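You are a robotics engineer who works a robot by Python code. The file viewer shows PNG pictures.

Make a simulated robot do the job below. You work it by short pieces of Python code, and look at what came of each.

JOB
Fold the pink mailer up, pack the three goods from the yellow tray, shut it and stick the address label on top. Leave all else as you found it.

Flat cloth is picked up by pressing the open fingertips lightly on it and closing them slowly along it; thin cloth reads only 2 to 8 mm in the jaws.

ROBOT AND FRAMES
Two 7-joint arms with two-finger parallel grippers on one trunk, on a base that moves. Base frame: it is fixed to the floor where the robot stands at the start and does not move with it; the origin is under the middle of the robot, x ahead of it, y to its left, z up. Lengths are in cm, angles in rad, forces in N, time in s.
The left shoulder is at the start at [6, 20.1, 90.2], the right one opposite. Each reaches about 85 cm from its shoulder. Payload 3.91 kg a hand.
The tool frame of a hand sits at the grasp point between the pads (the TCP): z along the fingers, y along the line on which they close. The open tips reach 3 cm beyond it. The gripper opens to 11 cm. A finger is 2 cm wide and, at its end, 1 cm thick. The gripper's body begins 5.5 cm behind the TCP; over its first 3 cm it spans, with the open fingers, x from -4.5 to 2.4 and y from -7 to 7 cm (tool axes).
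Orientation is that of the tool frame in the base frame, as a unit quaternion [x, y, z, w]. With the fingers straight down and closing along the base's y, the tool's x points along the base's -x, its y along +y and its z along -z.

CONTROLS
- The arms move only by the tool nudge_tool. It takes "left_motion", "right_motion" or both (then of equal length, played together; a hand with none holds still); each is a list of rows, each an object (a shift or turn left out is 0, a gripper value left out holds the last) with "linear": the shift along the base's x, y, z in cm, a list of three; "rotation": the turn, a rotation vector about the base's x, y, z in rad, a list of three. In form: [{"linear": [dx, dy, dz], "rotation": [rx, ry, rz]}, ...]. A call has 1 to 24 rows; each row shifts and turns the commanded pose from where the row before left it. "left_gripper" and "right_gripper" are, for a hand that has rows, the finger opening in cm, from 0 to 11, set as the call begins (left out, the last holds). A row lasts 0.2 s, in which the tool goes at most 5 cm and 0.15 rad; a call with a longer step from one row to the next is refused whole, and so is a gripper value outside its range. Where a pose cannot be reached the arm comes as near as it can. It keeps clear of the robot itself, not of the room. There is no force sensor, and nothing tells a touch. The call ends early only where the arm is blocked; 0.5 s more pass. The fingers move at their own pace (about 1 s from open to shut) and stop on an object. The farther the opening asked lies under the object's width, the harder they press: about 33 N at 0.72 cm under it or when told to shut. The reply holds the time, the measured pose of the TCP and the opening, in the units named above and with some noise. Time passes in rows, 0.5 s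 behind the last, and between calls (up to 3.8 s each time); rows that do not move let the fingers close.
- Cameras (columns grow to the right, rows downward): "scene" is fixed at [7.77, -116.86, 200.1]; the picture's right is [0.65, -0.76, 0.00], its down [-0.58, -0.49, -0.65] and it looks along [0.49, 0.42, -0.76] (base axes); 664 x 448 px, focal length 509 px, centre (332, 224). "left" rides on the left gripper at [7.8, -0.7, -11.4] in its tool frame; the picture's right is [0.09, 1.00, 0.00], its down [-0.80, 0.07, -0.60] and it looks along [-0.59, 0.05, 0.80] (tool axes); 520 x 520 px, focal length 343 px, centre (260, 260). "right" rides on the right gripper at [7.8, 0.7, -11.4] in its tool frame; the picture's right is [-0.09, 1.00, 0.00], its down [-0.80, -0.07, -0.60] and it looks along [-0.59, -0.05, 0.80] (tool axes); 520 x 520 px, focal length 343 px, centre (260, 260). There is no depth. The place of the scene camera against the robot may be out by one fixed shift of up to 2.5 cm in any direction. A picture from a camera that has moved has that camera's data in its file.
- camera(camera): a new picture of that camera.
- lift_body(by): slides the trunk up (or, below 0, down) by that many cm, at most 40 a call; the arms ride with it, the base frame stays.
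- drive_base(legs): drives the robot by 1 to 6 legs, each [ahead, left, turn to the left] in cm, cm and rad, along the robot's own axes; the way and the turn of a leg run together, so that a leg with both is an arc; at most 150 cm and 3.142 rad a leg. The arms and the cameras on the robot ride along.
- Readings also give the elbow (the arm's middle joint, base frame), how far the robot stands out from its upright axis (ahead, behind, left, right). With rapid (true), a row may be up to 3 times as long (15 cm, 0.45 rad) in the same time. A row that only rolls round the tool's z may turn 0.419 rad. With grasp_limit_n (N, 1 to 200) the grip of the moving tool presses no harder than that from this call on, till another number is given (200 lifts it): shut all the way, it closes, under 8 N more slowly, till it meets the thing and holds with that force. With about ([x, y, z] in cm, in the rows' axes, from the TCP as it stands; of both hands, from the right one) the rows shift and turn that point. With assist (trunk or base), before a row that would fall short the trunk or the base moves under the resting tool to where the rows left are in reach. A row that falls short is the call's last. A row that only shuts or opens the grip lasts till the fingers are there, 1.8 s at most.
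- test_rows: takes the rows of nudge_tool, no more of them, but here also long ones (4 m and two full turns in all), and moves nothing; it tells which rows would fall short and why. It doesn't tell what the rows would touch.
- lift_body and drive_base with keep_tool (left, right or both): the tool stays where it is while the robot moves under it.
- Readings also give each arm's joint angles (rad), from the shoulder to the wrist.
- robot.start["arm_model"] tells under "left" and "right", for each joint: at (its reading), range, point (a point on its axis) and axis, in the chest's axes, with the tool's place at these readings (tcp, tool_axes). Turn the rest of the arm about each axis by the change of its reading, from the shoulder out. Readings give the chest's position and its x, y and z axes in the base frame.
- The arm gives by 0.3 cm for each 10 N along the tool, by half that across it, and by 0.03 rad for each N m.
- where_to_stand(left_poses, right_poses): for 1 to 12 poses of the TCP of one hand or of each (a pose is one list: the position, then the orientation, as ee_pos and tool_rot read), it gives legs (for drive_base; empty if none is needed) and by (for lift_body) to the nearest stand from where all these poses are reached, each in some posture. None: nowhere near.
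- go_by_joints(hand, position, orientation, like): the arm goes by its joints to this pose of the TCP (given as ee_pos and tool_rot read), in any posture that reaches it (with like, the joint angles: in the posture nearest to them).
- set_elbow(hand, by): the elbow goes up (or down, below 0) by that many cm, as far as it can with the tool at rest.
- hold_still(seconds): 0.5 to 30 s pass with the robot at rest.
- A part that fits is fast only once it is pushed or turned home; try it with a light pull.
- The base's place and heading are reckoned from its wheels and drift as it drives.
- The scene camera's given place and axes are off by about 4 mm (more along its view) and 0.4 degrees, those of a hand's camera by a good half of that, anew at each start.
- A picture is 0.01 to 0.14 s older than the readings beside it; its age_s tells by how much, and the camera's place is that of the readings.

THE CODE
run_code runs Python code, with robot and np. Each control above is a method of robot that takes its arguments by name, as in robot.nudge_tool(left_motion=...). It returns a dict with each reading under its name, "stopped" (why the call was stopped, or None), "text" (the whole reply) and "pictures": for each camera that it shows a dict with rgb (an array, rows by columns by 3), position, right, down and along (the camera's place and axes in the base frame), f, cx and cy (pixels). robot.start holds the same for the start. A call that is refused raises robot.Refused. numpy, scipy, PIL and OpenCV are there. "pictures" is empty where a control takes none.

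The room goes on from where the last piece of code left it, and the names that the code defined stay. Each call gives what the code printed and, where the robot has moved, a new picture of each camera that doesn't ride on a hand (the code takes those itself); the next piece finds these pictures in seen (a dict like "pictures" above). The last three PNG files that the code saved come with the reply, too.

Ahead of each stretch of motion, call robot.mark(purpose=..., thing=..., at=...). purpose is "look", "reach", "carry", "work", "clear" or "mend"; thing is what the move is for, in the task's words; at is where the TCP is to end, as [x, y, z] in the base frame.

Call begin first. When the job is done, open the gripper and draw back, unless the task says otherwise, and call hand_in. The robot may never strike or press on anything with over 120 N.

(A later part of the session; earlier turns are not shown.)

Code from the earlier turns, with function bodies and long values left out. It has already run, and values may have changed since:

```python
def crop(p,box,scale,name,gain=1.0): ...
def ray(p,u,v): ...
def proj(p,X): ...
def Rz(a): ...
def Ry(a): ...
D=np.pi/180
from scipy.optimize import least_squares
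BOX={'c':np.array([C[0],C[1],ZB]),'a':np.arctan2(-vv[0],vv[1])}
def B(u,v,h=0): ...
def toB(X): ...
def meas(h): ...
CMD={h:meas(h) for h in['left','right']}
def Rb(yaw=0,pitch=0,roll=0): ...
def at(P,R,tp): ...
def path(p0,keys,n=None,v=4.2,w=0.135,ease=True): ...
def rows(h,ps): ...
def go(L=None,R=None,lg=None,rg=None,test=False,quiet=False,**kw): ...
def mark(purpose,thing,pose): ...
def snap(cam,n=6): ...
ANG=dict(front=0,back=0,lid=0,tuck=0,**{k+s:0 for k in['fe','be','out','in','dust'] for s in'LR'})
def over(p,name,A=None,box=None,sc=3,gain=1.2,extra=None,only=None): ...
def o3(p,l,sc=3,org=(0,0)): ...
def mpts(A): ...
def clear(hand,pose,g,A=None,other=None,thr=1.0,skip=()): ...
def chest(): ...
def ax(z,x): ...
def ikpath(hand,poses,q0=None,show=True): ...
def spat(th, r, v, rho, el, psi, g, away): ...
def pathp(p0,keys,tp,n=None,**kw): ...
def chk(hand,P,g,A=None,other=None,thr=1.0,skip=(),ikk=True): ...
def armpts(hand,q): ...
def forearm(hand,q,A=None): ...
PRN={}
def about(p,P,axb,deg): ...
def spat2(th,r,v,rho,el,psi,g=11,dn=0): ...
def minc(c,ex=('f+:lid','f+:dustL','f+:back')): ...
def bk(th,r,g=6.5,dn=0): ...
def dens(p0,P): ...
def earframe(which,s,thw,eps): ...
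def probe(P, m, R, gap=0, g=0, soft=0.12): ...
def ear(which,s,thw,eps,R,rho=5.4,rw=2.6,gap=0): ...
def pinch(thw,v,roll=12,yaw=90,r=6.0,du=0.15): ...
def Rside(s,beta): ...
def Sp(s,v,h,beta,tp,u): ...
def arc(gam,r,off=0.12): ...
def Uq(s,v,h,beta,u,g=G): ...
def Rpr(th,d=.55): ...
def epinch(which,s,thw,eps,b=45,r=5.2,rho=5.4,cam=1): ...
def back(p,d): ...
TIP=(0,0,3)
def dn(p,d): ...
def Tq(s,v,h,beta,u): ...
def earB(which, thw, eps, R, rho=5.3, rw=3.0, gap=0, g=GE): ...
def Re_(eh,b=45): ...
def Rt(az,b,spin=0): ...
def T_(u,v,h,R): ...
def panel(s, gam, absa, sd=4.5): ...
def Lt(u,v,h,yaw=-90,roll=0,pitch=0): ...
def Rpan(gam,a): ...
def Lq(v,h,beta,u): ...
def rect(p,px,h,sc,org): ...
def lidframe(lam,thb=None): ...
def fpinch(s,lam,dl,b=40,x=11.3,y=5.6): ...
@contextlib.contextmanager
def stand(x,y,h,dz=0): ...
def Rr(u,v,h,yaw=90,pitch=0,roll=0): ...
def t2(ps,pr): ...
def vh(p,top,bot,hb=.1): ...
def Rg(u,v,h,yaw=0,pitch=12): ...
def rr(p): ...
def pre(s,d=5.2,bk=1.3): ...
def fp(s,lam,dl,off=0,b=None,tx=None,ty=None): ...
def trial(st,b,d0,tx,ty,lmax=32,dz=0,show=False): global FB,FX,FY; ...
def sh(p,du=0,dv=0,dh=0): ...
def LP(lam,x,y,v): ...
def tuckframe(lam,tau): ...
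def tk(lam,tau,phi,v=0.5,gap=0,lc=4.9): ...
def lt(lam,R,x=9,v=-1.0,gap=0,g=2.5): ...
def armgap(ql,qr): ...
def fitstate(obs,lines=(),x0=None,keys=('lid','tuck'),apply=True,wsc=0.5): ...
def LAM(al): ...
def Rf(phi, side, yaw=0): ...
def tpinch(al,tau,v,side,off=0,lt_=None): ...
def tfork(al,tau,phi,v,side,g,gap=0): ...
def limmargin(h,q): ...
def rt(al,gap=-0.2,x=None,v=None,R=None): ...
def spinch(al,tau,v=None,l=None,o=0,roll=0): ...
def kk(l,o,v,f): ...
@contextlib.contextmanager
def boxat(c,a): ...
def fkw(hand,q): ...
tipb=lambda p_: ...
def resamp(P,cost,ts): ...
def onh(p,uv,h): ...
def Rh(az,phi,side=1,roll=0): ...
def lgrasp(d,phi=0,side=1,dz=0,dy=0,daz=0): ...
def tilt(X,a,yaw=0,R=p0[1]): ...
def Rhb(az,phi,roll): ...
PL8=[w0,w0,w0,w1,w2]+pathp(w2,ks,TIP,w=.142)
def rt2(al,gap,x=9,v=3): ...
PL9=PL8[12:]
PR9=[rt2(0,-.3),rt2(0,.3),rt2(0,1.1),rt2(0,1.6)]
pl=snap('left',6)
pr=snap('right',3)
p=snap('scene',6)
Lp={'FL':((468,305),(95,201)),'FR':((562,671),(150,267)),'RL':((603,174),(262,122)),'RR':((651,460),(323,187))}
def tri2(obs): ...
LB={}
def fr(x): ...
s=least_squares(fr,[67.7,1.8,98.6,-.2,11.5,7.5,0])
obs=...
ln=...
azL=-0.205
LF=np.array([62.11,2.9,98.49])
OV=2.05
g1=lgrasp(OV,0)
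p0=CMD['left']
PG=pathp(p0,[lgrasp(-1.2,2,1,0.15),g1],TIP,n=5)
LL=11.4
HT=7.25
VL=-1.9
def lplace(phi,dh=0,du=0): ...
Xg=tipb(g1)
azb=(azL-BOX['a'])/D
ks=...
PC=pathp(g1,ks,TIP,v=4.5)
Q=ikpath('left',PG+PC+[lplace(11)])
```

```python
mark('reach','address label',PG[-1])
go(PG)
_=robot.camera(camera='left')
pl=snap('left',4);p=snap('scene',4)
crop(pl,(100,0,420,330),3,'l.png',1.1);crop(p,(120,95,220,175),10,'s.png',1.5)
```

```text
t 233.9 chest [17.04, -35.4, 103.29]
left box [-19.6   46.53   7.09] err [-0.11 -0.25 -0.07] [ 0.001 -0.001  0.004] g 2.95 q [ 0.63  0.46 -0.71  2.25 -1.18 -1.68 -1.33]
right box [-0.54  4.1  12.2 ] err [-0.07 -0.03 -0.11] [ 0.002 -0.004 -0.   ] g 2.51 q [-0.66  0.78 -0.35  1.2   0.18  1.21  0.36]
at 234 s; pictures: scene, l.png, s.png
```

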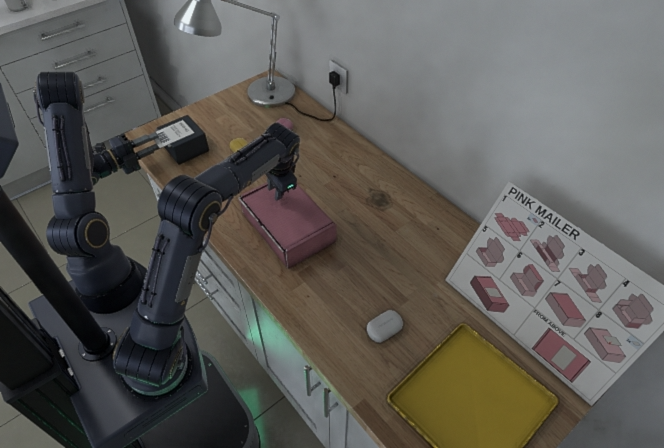

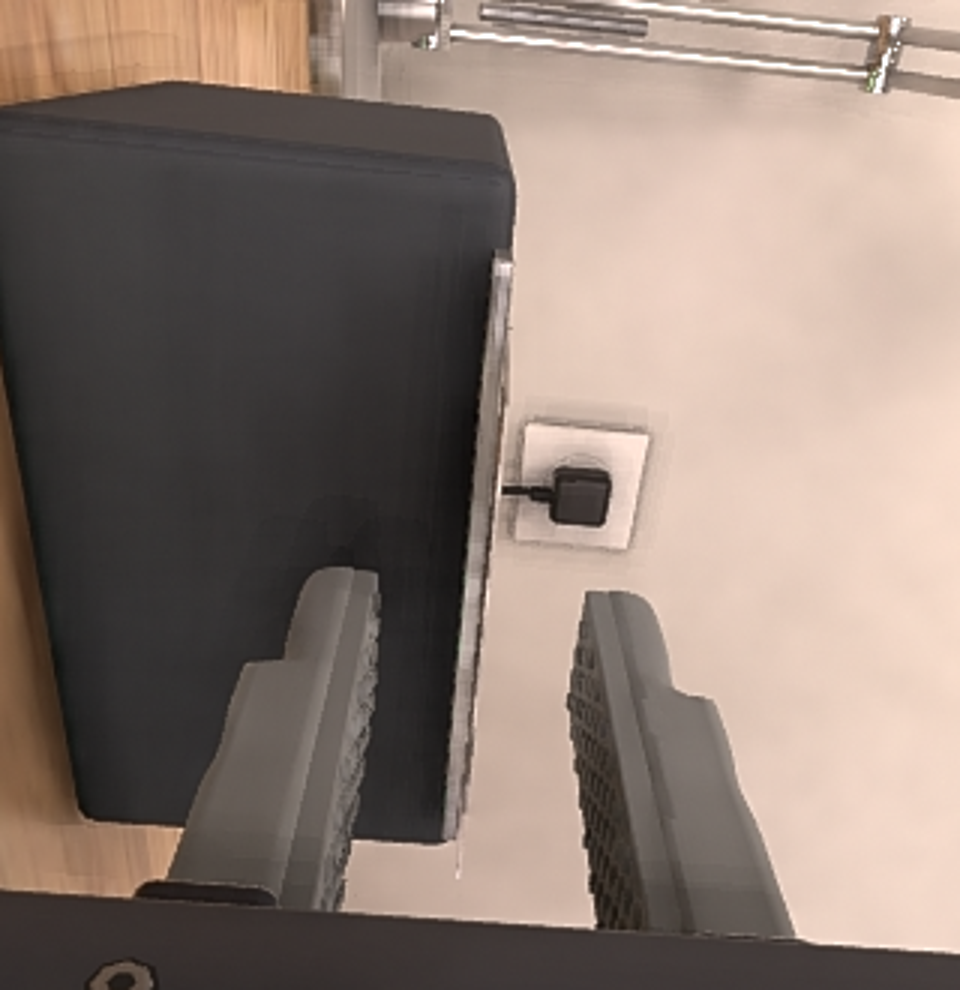

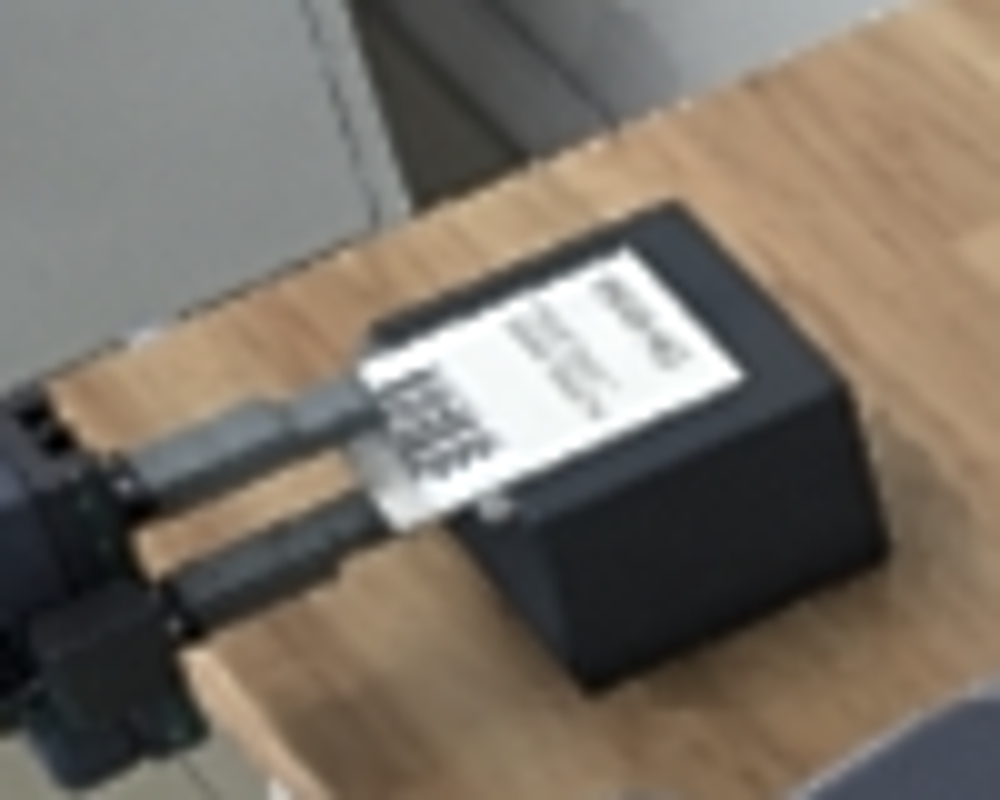

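```python
PP=[g1,T_(Xg[0]-.35,Xg[1],Xg[2]+.7,Rhb(azb,0,0)),T_(Xg[0]-.6,Xg[1]-.2,Xg[2]+2.4,Rhb(azb,1,0))]
mark('carry','address label',lplace(11))
go(PP,lg=0)
_=robot.camera(camera='left')
pl=snap('left',4);p=snap('scene',4)
crop(pl,(100,0,420,330),3,'l.png',1.1);crop(p,(120,95,220,175),10,'s.png',1.5)
```

```text
t 235.6 chest [17.03, -35.41, 103.28]
left box [-20.03  46.52   9.52] err [ 0.06 -0.05 -0.09] [ 0.    -0.001  0.001] g 0.0 q [ 0.6   0.34 -0.75  2.26 -1.23 -1.59 -1.26]
right box [-0.53  4.09 12.19] err [-0.06 -0.04 -0.12] [ 0.002 -0.004 -0.   ] g 2.51 q [-0.66  0.78 -0.35  1.2   0.18  1.22  0.36]
at 236 s; pictures: scene, l.png, s.png
```

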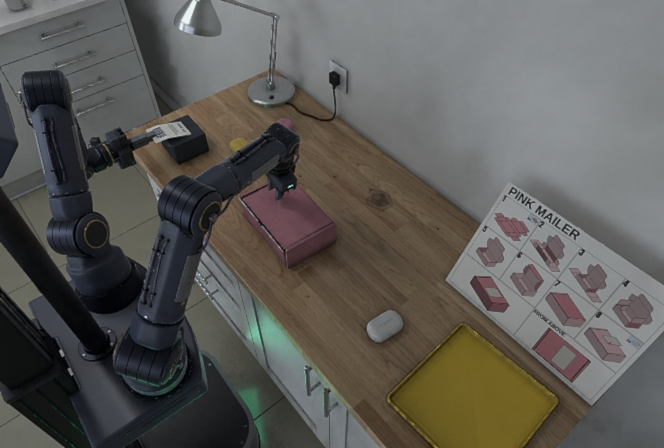

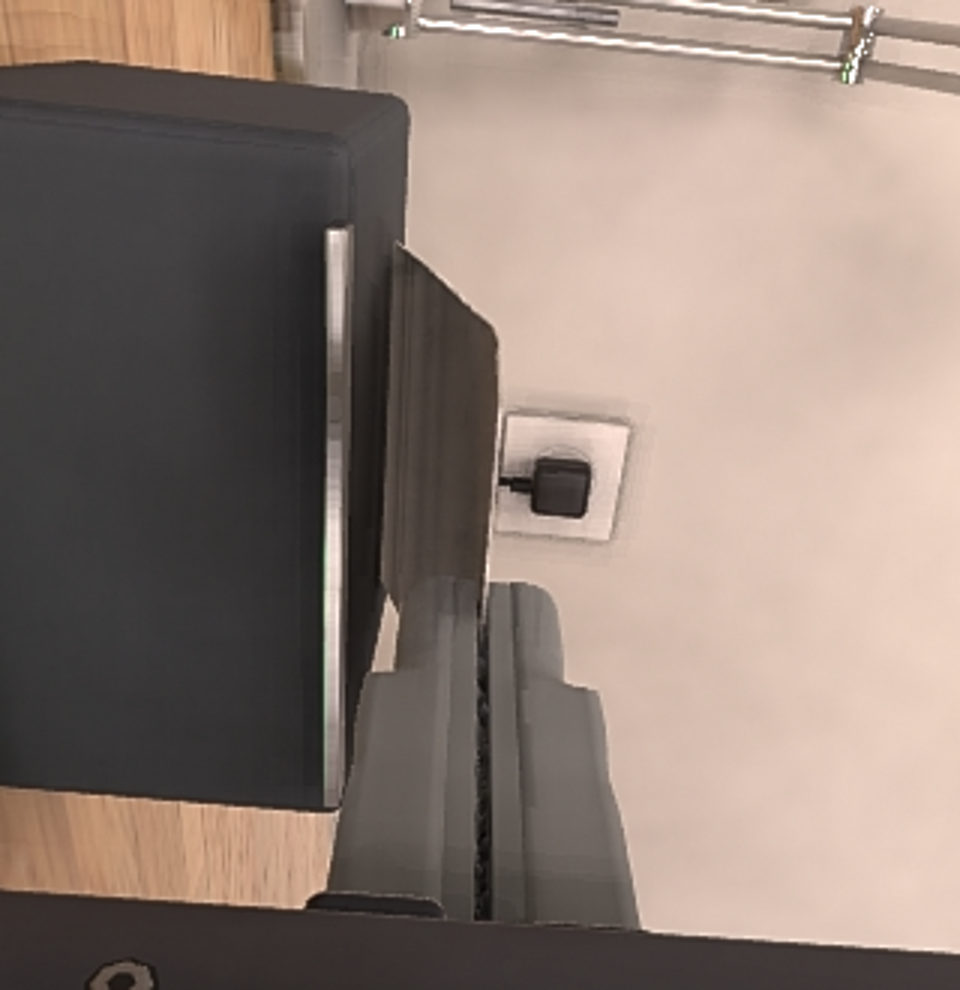

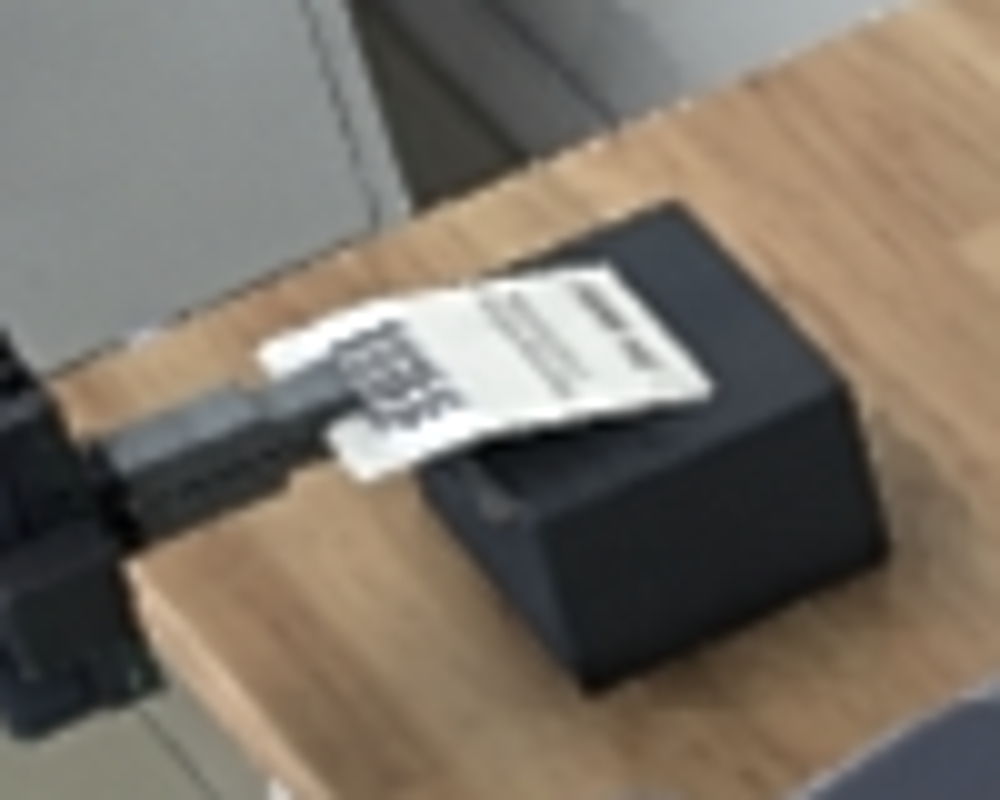

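```python
p0=CMD['left']
ks=[T_(-16.6,44.8,13.8,Rhb(azb,2,0)),T_(-10.5,35,16.2,Rhb(1,4,0)),T_(-2.8,20,16.6,Rhb(0,5,0)),T_(-2.0,6.5,16.2,Rhb(0,4,0)),T_(-2.3,VL,15.6,Rhb(0,3,0))]
PC=pathp(p0,ks,TIP,v=4.2)
RP=Rb(0,10,0)
PRw=path(CMD['right'],[T_(8.6,VL,12.2,RP)],n=6)
Q=ikpath('left',PC)
for i,(p_,(q,e)) in enumerate(zip(PC,Q)): print(tipb(p_).round(1),q.round(2),round(e,1),clear('left',p_,0.1,other=(PRw[min(i,5)],3.4),thr=2.5))
chk('right',PRw,3.4,thr=1.2)
print(armgap(Q[-1][0],ikpath('right',PRw)[-1][0]))
t_=robot.test_rows(left_motion=rows('left',PC),right_motion=rows('right',PRw+[PRw[-1]]*(len(PC)-6)))['text'];print(t_)
assert t_.startswith('every row')
mark('carry','address label',lplace(8))
go(PC,PRw,rg=3.4)
_=robot.camera(camera='left')
pl=snap('left',4);pr=snap('right',4);p=snap('scene',4)
crop(pl,(0,0,520,330),2,'l.png',1.1);crop(pr,(0,0,520,330),2,'r.png',1.1);crop(p,(210,145,350,285),7,'s.png',1.6)
```

```text
[-16.9  45.8  12.3] [ 0.51  0.19 -0.77  2.29 -1.27 -1.45 -1.21] 0.0 {}
[-16.   43.4  14.5] [ 0.41  0.04 -0.74  2.35 -1.27 -1.27 -1.19] 0.0 {}
[-13.7  39.9  15.6] [ 0.3  -0.05 -0.65  2.41 -1.15 -1.09 -1.25] 0.0 {}
[-11.   35.9  16.1] [ 0.2  -0.07 -0.52  2.46 -0.93 -0.95 -1.37] 0.0 {}
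[-8.8 32.2 16.3] [ 0.1  -0.05 -0.41  2.48 -0.68 -0.89 -1.52] 0.0 {}
[-6.6 28.5 16.5] [ 0.01  0.01 -0.29  2.49 -0.4  -0.88 -1.68] 0.0 {}
[-4.5 24.7 16.6] [-0.09  0.09 -0.2   2.46 -0.15 -0.9  -1.82] 0.0 {}
[-3.  20.7 16.6] [-0.19  0.17 -0.12  2.44  0.07 -0.94 -1.94] 0.0 {}
[-2.2 16.6 16.6] [-0.3   0.26 -0.06  2.41  0.27 -1.01 -2.03] 0.0 {}
[-2.  12.3 16.4] [-0.4   0.35  0.    2.38  0.44 -1.1  -2.1 ] 0.0 {}
[-2.   7.9 16.3] [-0.5   0.44  0.05  2.33  0.58 -1.19 -2.14] 0.0 {}
[-2.   3.7 16. ] [-0.59  0.54  0.1   2.26  0.69 -1.26 -2.18] 0.0 {}
[-2.2  0.  15.8] [-0.66  0.62  0.13  2.19  0.77 -1.31 -2.2 ] 0.0 {}
[-2.3 -1.9 15.6] [-0.69  0.67  0.14  2.15  0.81 -1.34 -2.22] 0.0 {}
5 0.0 [-0.63  0.92 -0.48  0.86 -0.02  1.36  0.35] {}
20.2
every row is in reach
t 239.3 chest [17.03, -35.55, 103.31]
left box [-5.4  -1.98 15.69] err [-0.11 -0.08 -0.07] [ 0.     0.001 -0.004] g 0.0 q [-0.7   0.66  0.13  2.16  0.81 -1.33 -2.21]
right box [ 8.11 -1.88 15.13] err [ 0.03  0.02 -0.02] [0.005 0.002 0.004] g 3.42 q [-0.63  0.92 -0.47  0.86 -0.02  1.36  0.35]
at 239 s; pictures: scene, l.png, r.png, s.png
```

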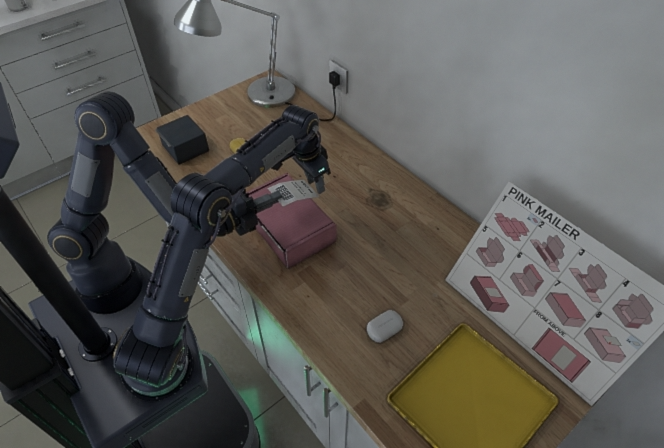

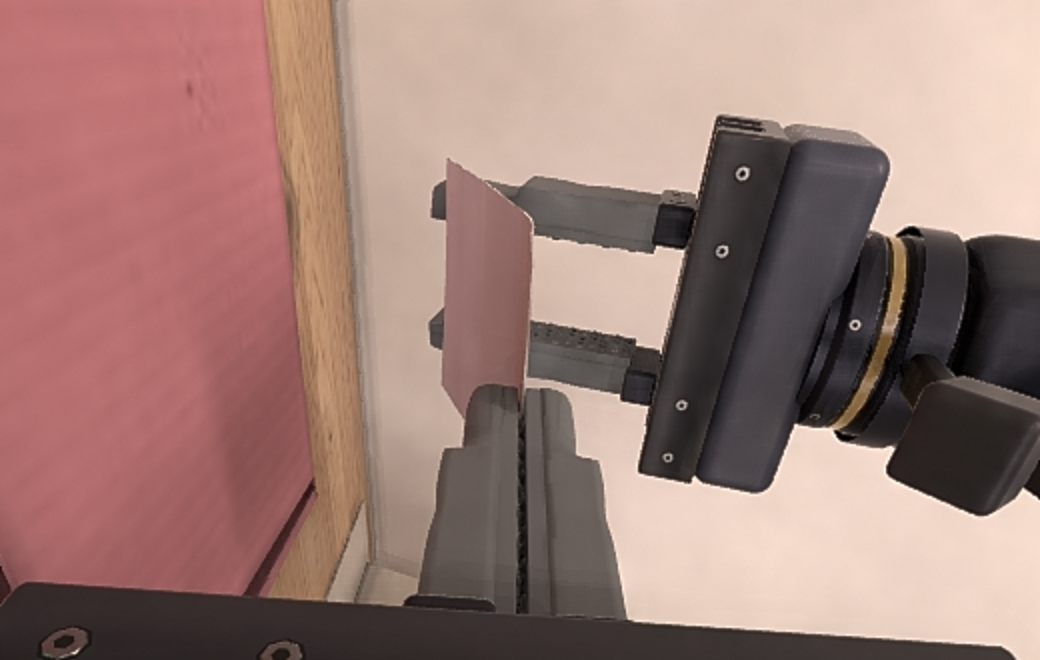

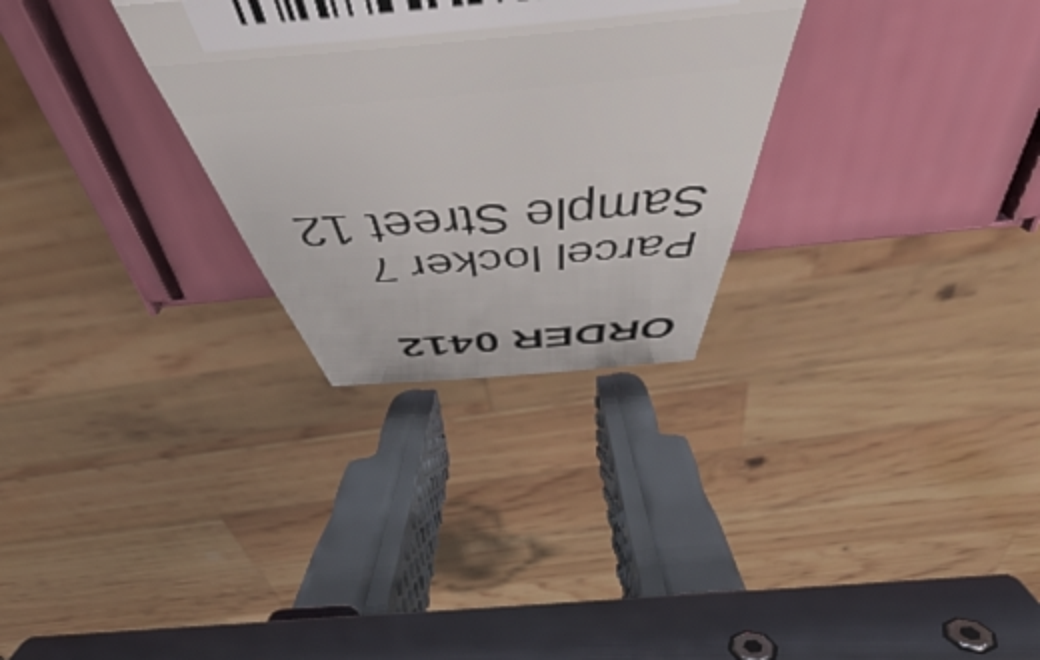

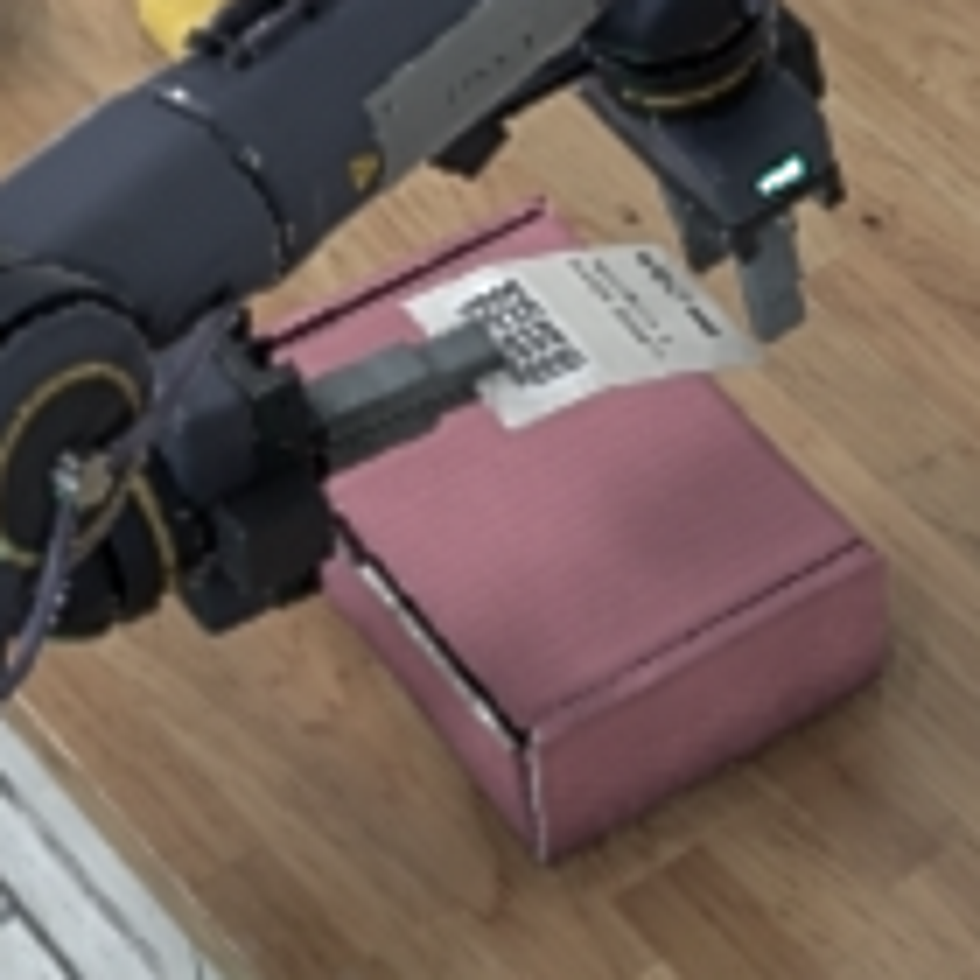

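```python
obs=o3(pr,[((183,299),('lid',0)),((998,220),('lid',3)),((155,315),(7.75,-11.87,7.25)),((1030,233),(7.75,11.87,7.25))],2)
obs+=o3(pl,[((315,480),('lid',0))],2)
obs+=o3(p,[((546,865),(-7.75,-11.87,-.2)),((888,670),(7.75,-11.87,-.2)),((882,560),(7.75,-11.87,7.25)),((535,738),(-7.75,-11.87,7.25)),((542,198),(7.75,11.87,7.25))],7,(210,145))
ln=[(pr,(0,0),(('lid',0),('lid',1)))][:0]+[(pl,(262/2,0),(('lid',0),('lid',3)))]
fitstate(obs,ln,keys=('back',),apply=True);ANG['lid']=LAM(0);print(BOX,ANG['back'])
FC={}
for k,(a,b,c) in {'L':((448,158),(696,358),(665,243)),'R':((442,383),(332,386),(768,362))}.items():
    X,r=tri2([(pl,np.array(a)/2,1),(pr,np.array(b)/2,2),(p,np.array(c)/7+(210,145),.5)]);FC[k]=toB(X);print(k,toB(X).round(2),r)
for k,c in {'nL':(402,300),'nR':(510,430)}.items(): print(k,onh(p,np.array(c)/7+(210,145),15.65).round(2))
print('edges near',onh(pr,(100/2,0),15.3).round(2),onh(pr,(806/2,0),15.3).round(2))
T,R=meas('left');print(toB(T+3*R[:,2]).round(2))
over(p,'s.png',ANG,box=(245,205,345,280),sc=10,gain=1.7,only=['lid','front','outR'])
```

```text
fit [-1.2300e-01 -5.0000e-02  2.0000e-03  9.3464e+01] res [-0.01 -0.22 -0.06 -0.08 -0.15 -0.03  0.12  0.04  0.02 -0.4   0.07  0.1
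  0.03  0.22  0.16 -0.05  0.    0.19  0.21 -0.08  0.1 ]
{'c': array([ 68.58817897, -47.034169  ,  91.33      ]), 'a': np.float64(-0.24353644709487088)} 93.46361796364893
L [ 7.    1.95 12.62] [0.29, 0.06, 0.19]
R [ 6.94 -5.63 12.58] [0.28, 0.06, 0.34]
nL [-3.8   2.55 15.65]
nR [-3.94 -5.17 15.65]
edges near [-0.05 -5.68 15.3 ] [ 0.63  2.06 15.3 ]
[-2.29 -1.93 15.53]
at 239 s; pictures: s.png
```

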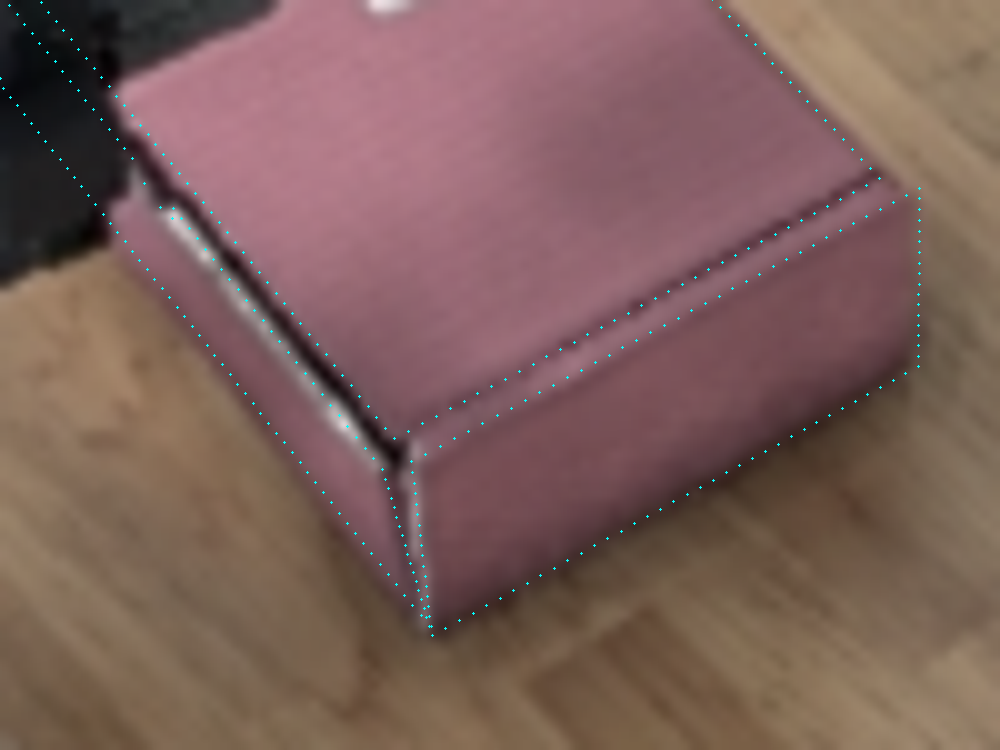

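```python
PD=[T_(-2.7,VL,14.2,Rhb(0,3,0)),T_(-3.35,VL,12.2,Rhb(0,3,0)),T_(-3.72,VL,10.6,Rhb(0,3,0)),T_(-3.85,VL,9.8,Rhb(0,4.5,0)),T_(-4.0,VL,9.2,Rhb(0,7.5,0)),T_(-4.07,VL,8.95,Rhb(0,10,0))]
def rp(u,h,R=None): return at(B(u,VL,h),RP if R is None else R,(.8,0,2.88))   # lower front edge of the right fingertips
PRp=[CMD['right']]*2+[rp(7.3,11.6),rp(5.8,10.2),rp(4.7,8.7),rp(4.4,7.7),rp(4.4,7.15),rp(4.4,6.88)]
print(toB(PRp[-1][0]).round(2),clear('left',PD[-1],1.0,other=(PRp[-1],3.4)),clear('right',PRp[-1],3.4))
mark('carry','address label',PD[-1])
go(PD,PRp)
_=robot.camera(camera='left')
pl=snap('left',4);pr=snap('right',4);p=snap('scene',4)
crop(pl,(100,30,420,330),3,'l.png',1.1);crop(pr,(0,0,520,330),2,'r.png',1.1);crop(p,(210,145,350,285),7,'s.png',1.6)
```

```text
[ 4.69 -1.9   9.86] {'f-:front': 0.4, 'f-:lid': 0.2, 'f-:tuck': 0.4} {'f+:lid': -0.3, 'f-:lid': -0.3}
t 241.1 chest [16.94, -35.49, 103.31]
left box [-6.99 -2.04  9.39] err [ 0.03 -0.14 -0.08] [ 0.005 -0.002 -0.   ] g 0.0 q [-0.7   0.78  0.13  2.2   0.85 -1.35 -2.12]
right box [ 4.6  -1.86 10.28] err [-0.09  0.04  0.42] [ 0.003 -0.001  0.004] g 3.42 q [-0.72  0.85 -0.52  1.18 -0.01  1.14  0.38]
at 241 s; pictures: scene, l.png, r.png, s.png
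```

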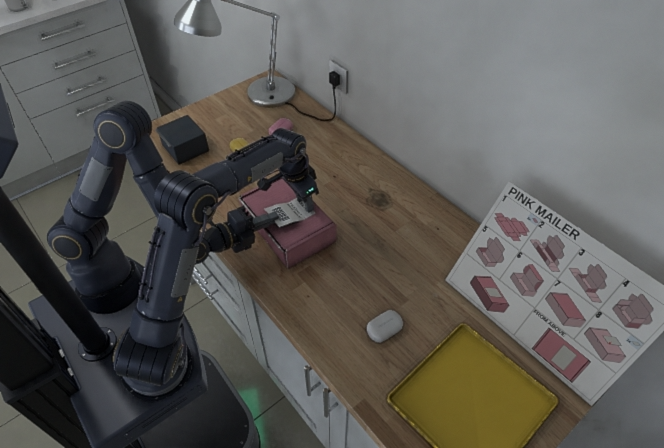

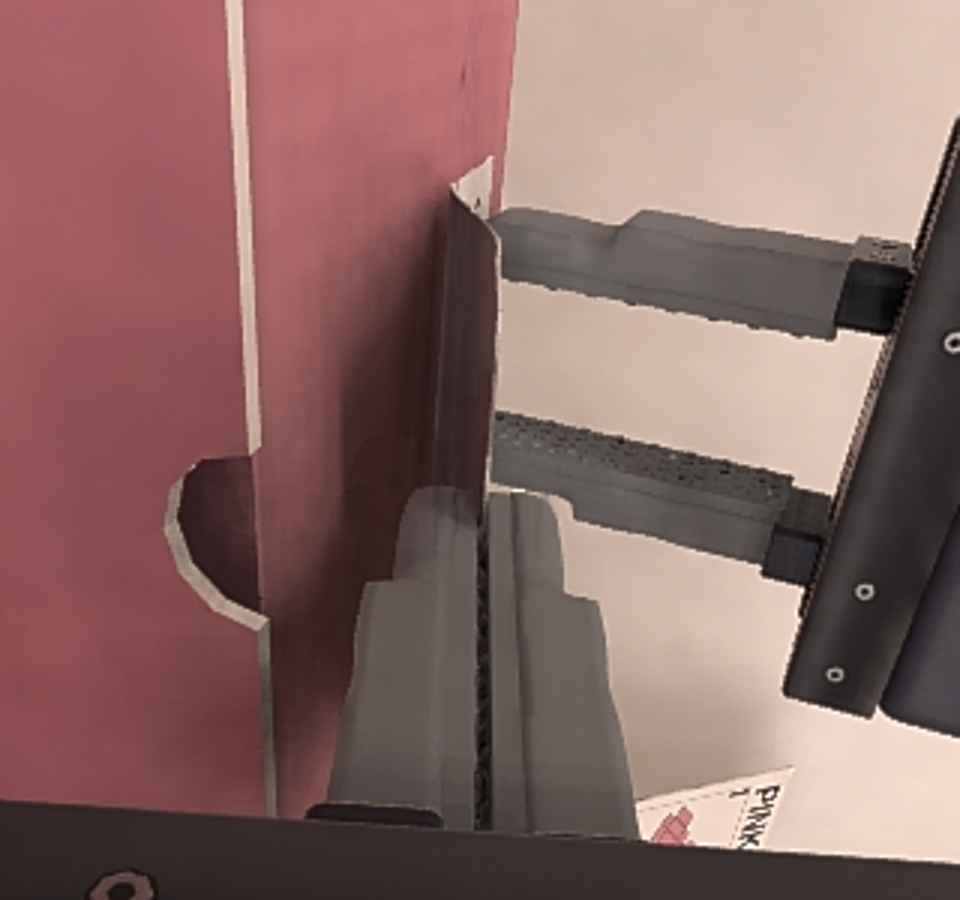

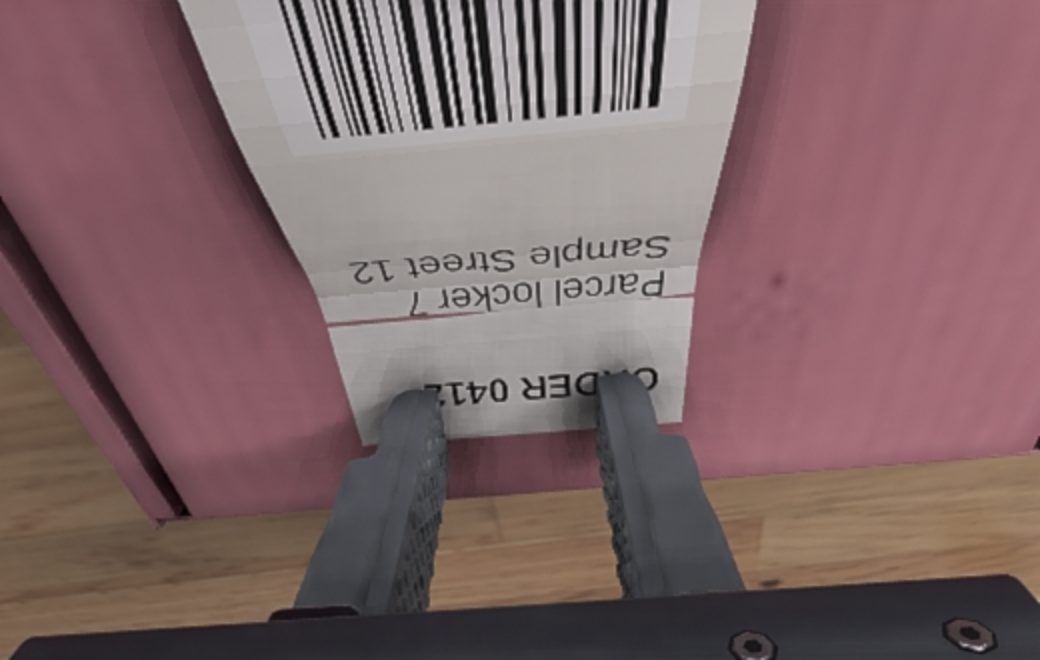

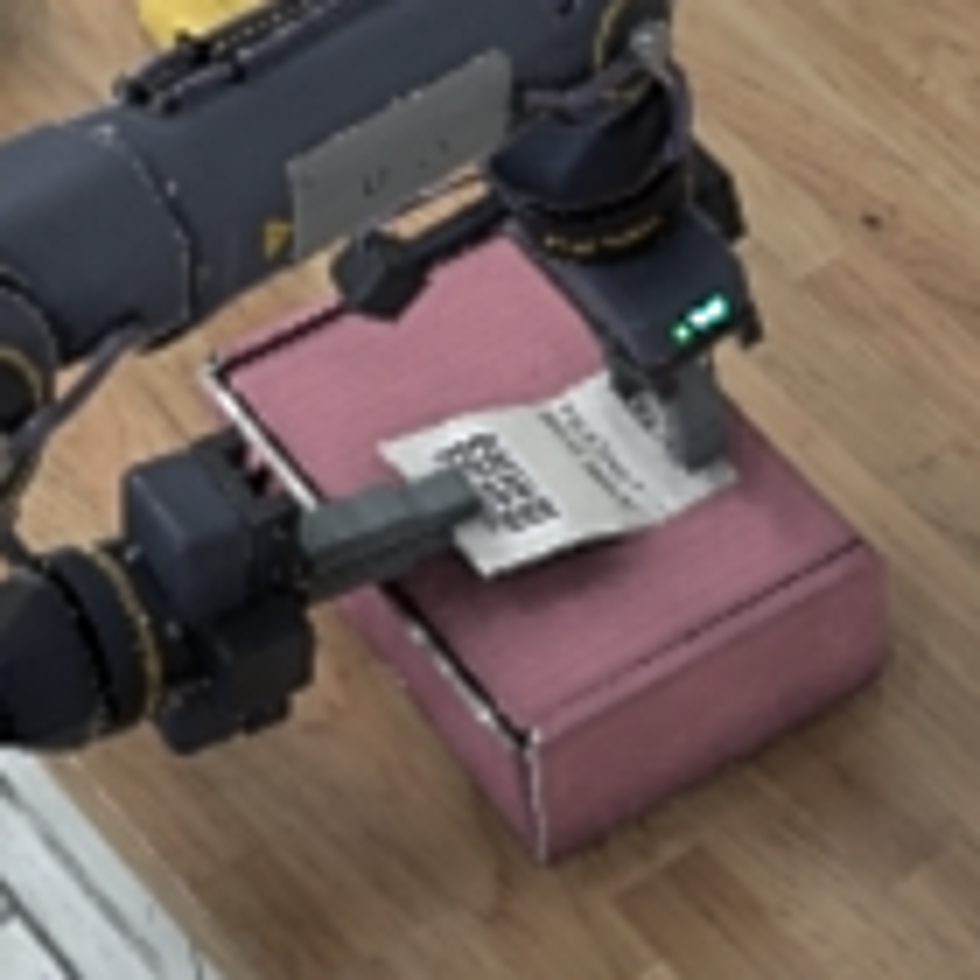

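```python
PRa=[rp(4.4,7.5),rp(3.4,8.6),rp(1.6,9.2),rp(0.6,9.3)]
mark('reach','address label',PRa[-1])
go(None,PRa)
_=robot.camera(camera='left')
pl=snap('left',4);pr=snap('right',4);p=snap('scene',4)
crop(pl,(100,30,420,330),3,'l.png',1.1);crop(pr,(0,0,520,330),2,'r.png',1.1);crop(p,(210,145,350,285),7,'s.png',1.6)
```

```text
t 242.3 chest [16.98, -35.5, 103.28]
left box [-7.   -2.06  9.4 ] err [ 0.03 -0.16 -0.07] [ 0.005 -0.002 -0.   ] g 0.0 q [-0.7   0.78  0.14  2.2   0.85 -1.35 -2.12]
right box [ 0.73 -1.99 12.31] err [-0.15 -0.09  0.03] [0.005 0.002 0.004] g 3.42 q [-0.8   0.74 -0.54  1.31 -0.04  1.13  0.42]
at 242 s; pictures: scene, l.png, r.png, s.png
```

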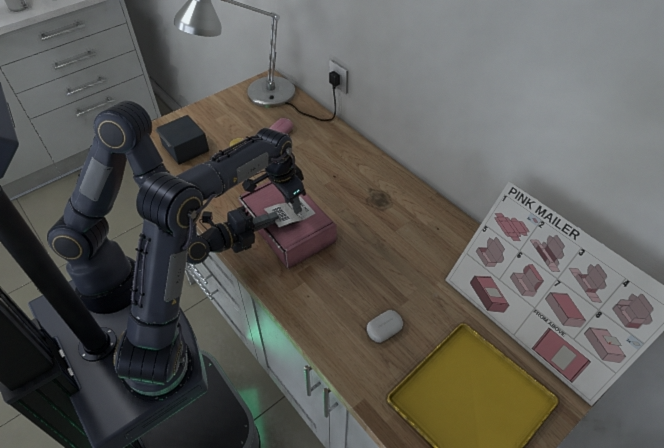

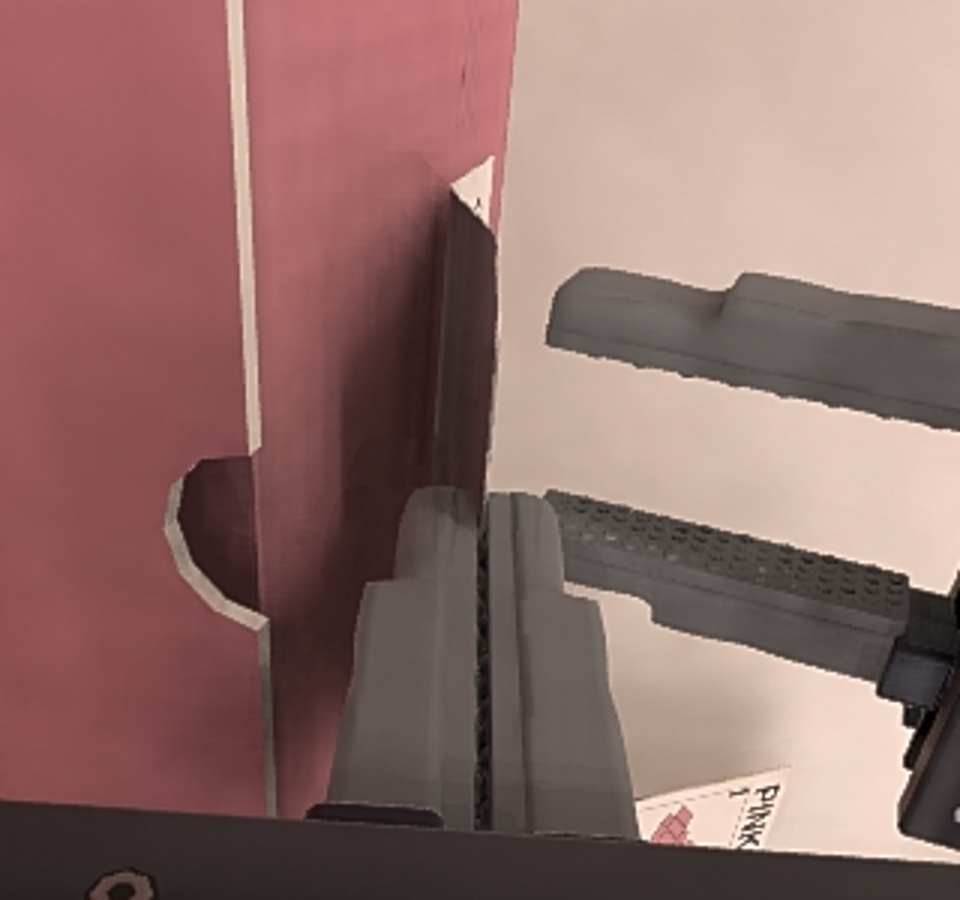

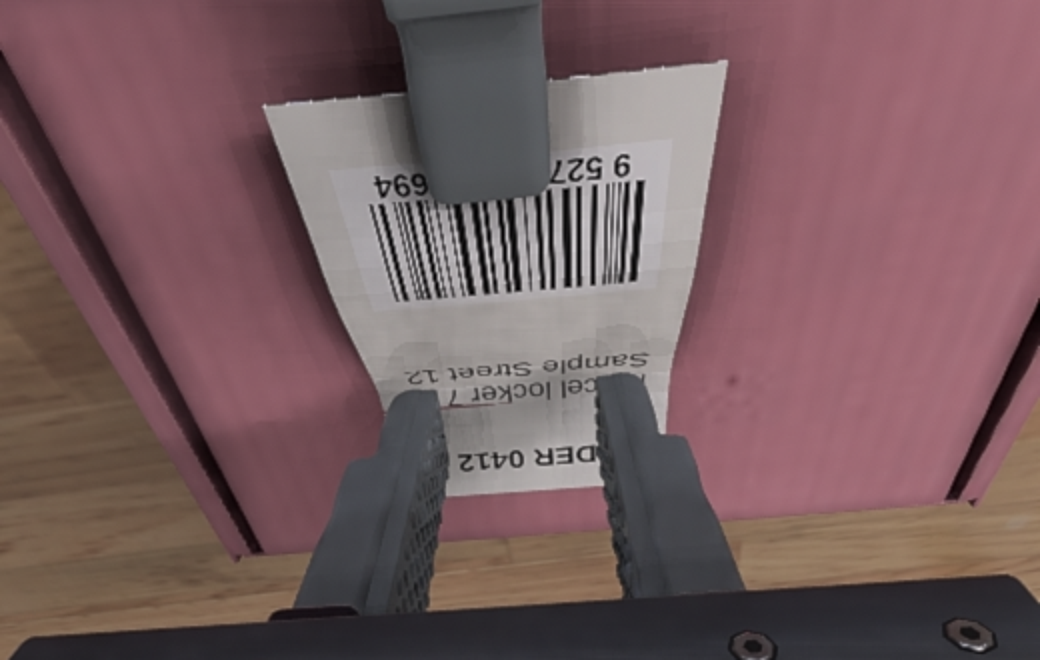

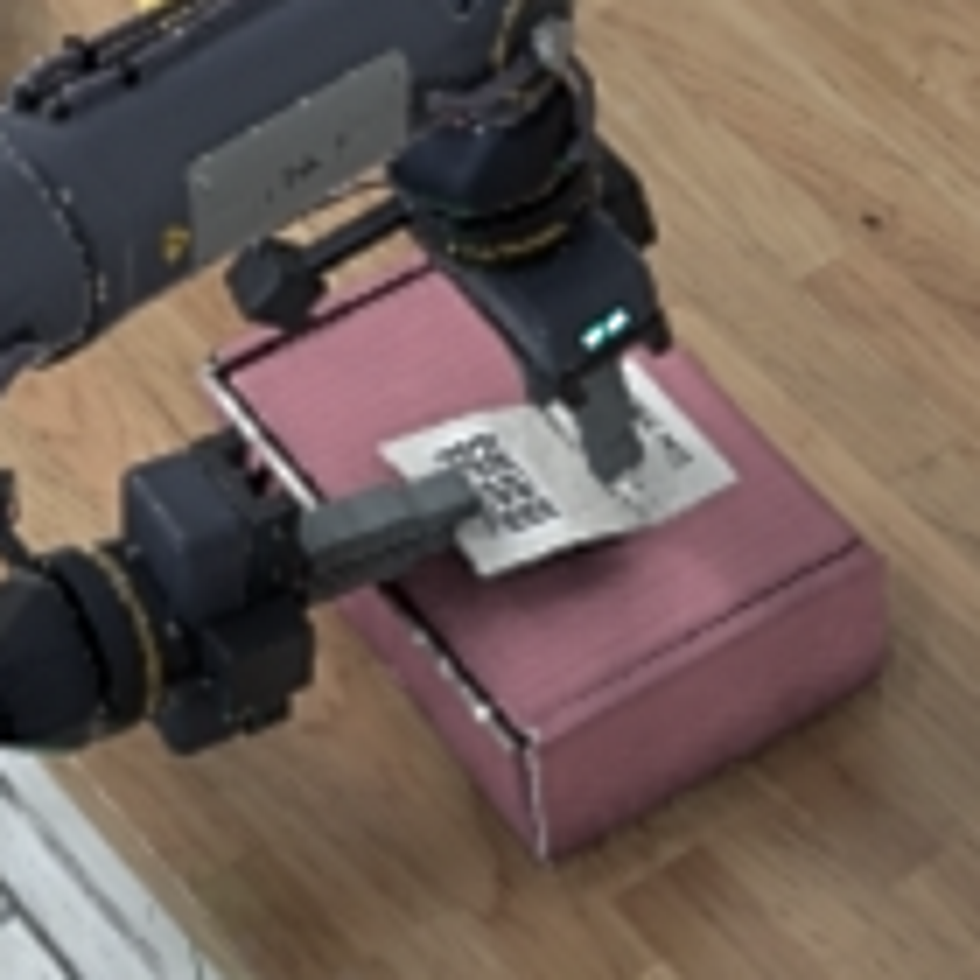

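```python
p0=CMD['left']
PW=[p0,sh(back(p0,0.9),0,0,-.05),sh(back(p0,2.6),0,0,-.2),sh(back(p0,4.8),0,0,-.1),sh(back(p0,6.2),0,0,0)]
chk('left',PW,0.8,thr=.5)
mark('clear','address label',PW[-1])
go(PW,lg=0.8)
_=robot.camera(camera='left')
pl=snap('left',4);pr=snap('right',4);p=snap('scene',4)
crop(pl,(100,0,420,300),3,'l.png',1.1);crop(pr,(0,0,520,330),2,'r.png',1.1);crop(p,(210,145,350,285),7,'s.png',1.6)
```

```text
0 0.0 [-0.7   0.78  0.13  2.2   0.85 -1.35 -2.12] {'f-:front': 0.5, 'f-:lid': 0.3, 'f-:tuck': 0.5}
1 0.0 [-0.71  0.77  0.14  2.23  0.86 -1.37 -2.11] {'f-:front': 0.4, 'f-:lid': 0.4, 'f-:tuck': 0.4}
4 0.0 [-0.8   0.72  0.22  2.33  1.   -1.46 -2.09] {}
t 244.5 chest [16.97, -35.6, 103.37]
left box [-13.14  -1.89  10.67] err [-0.01  0.01  0.12] [0.004 0.001 0.001] g 0.83 q [-0.8   0.72  0.22  2.34  1.01 -1.46 -2.09]
right box [ 0.77 -1.99 12.28] err [-0.11 -0.09  0.  ] [0.005 0.002 0.004] g 3.42 q [-0.8   0.74 -0.54  1.31 -0.04  1.14  0.42]
at 244 s; pictures: scene, l.png, r.png, s.png
```

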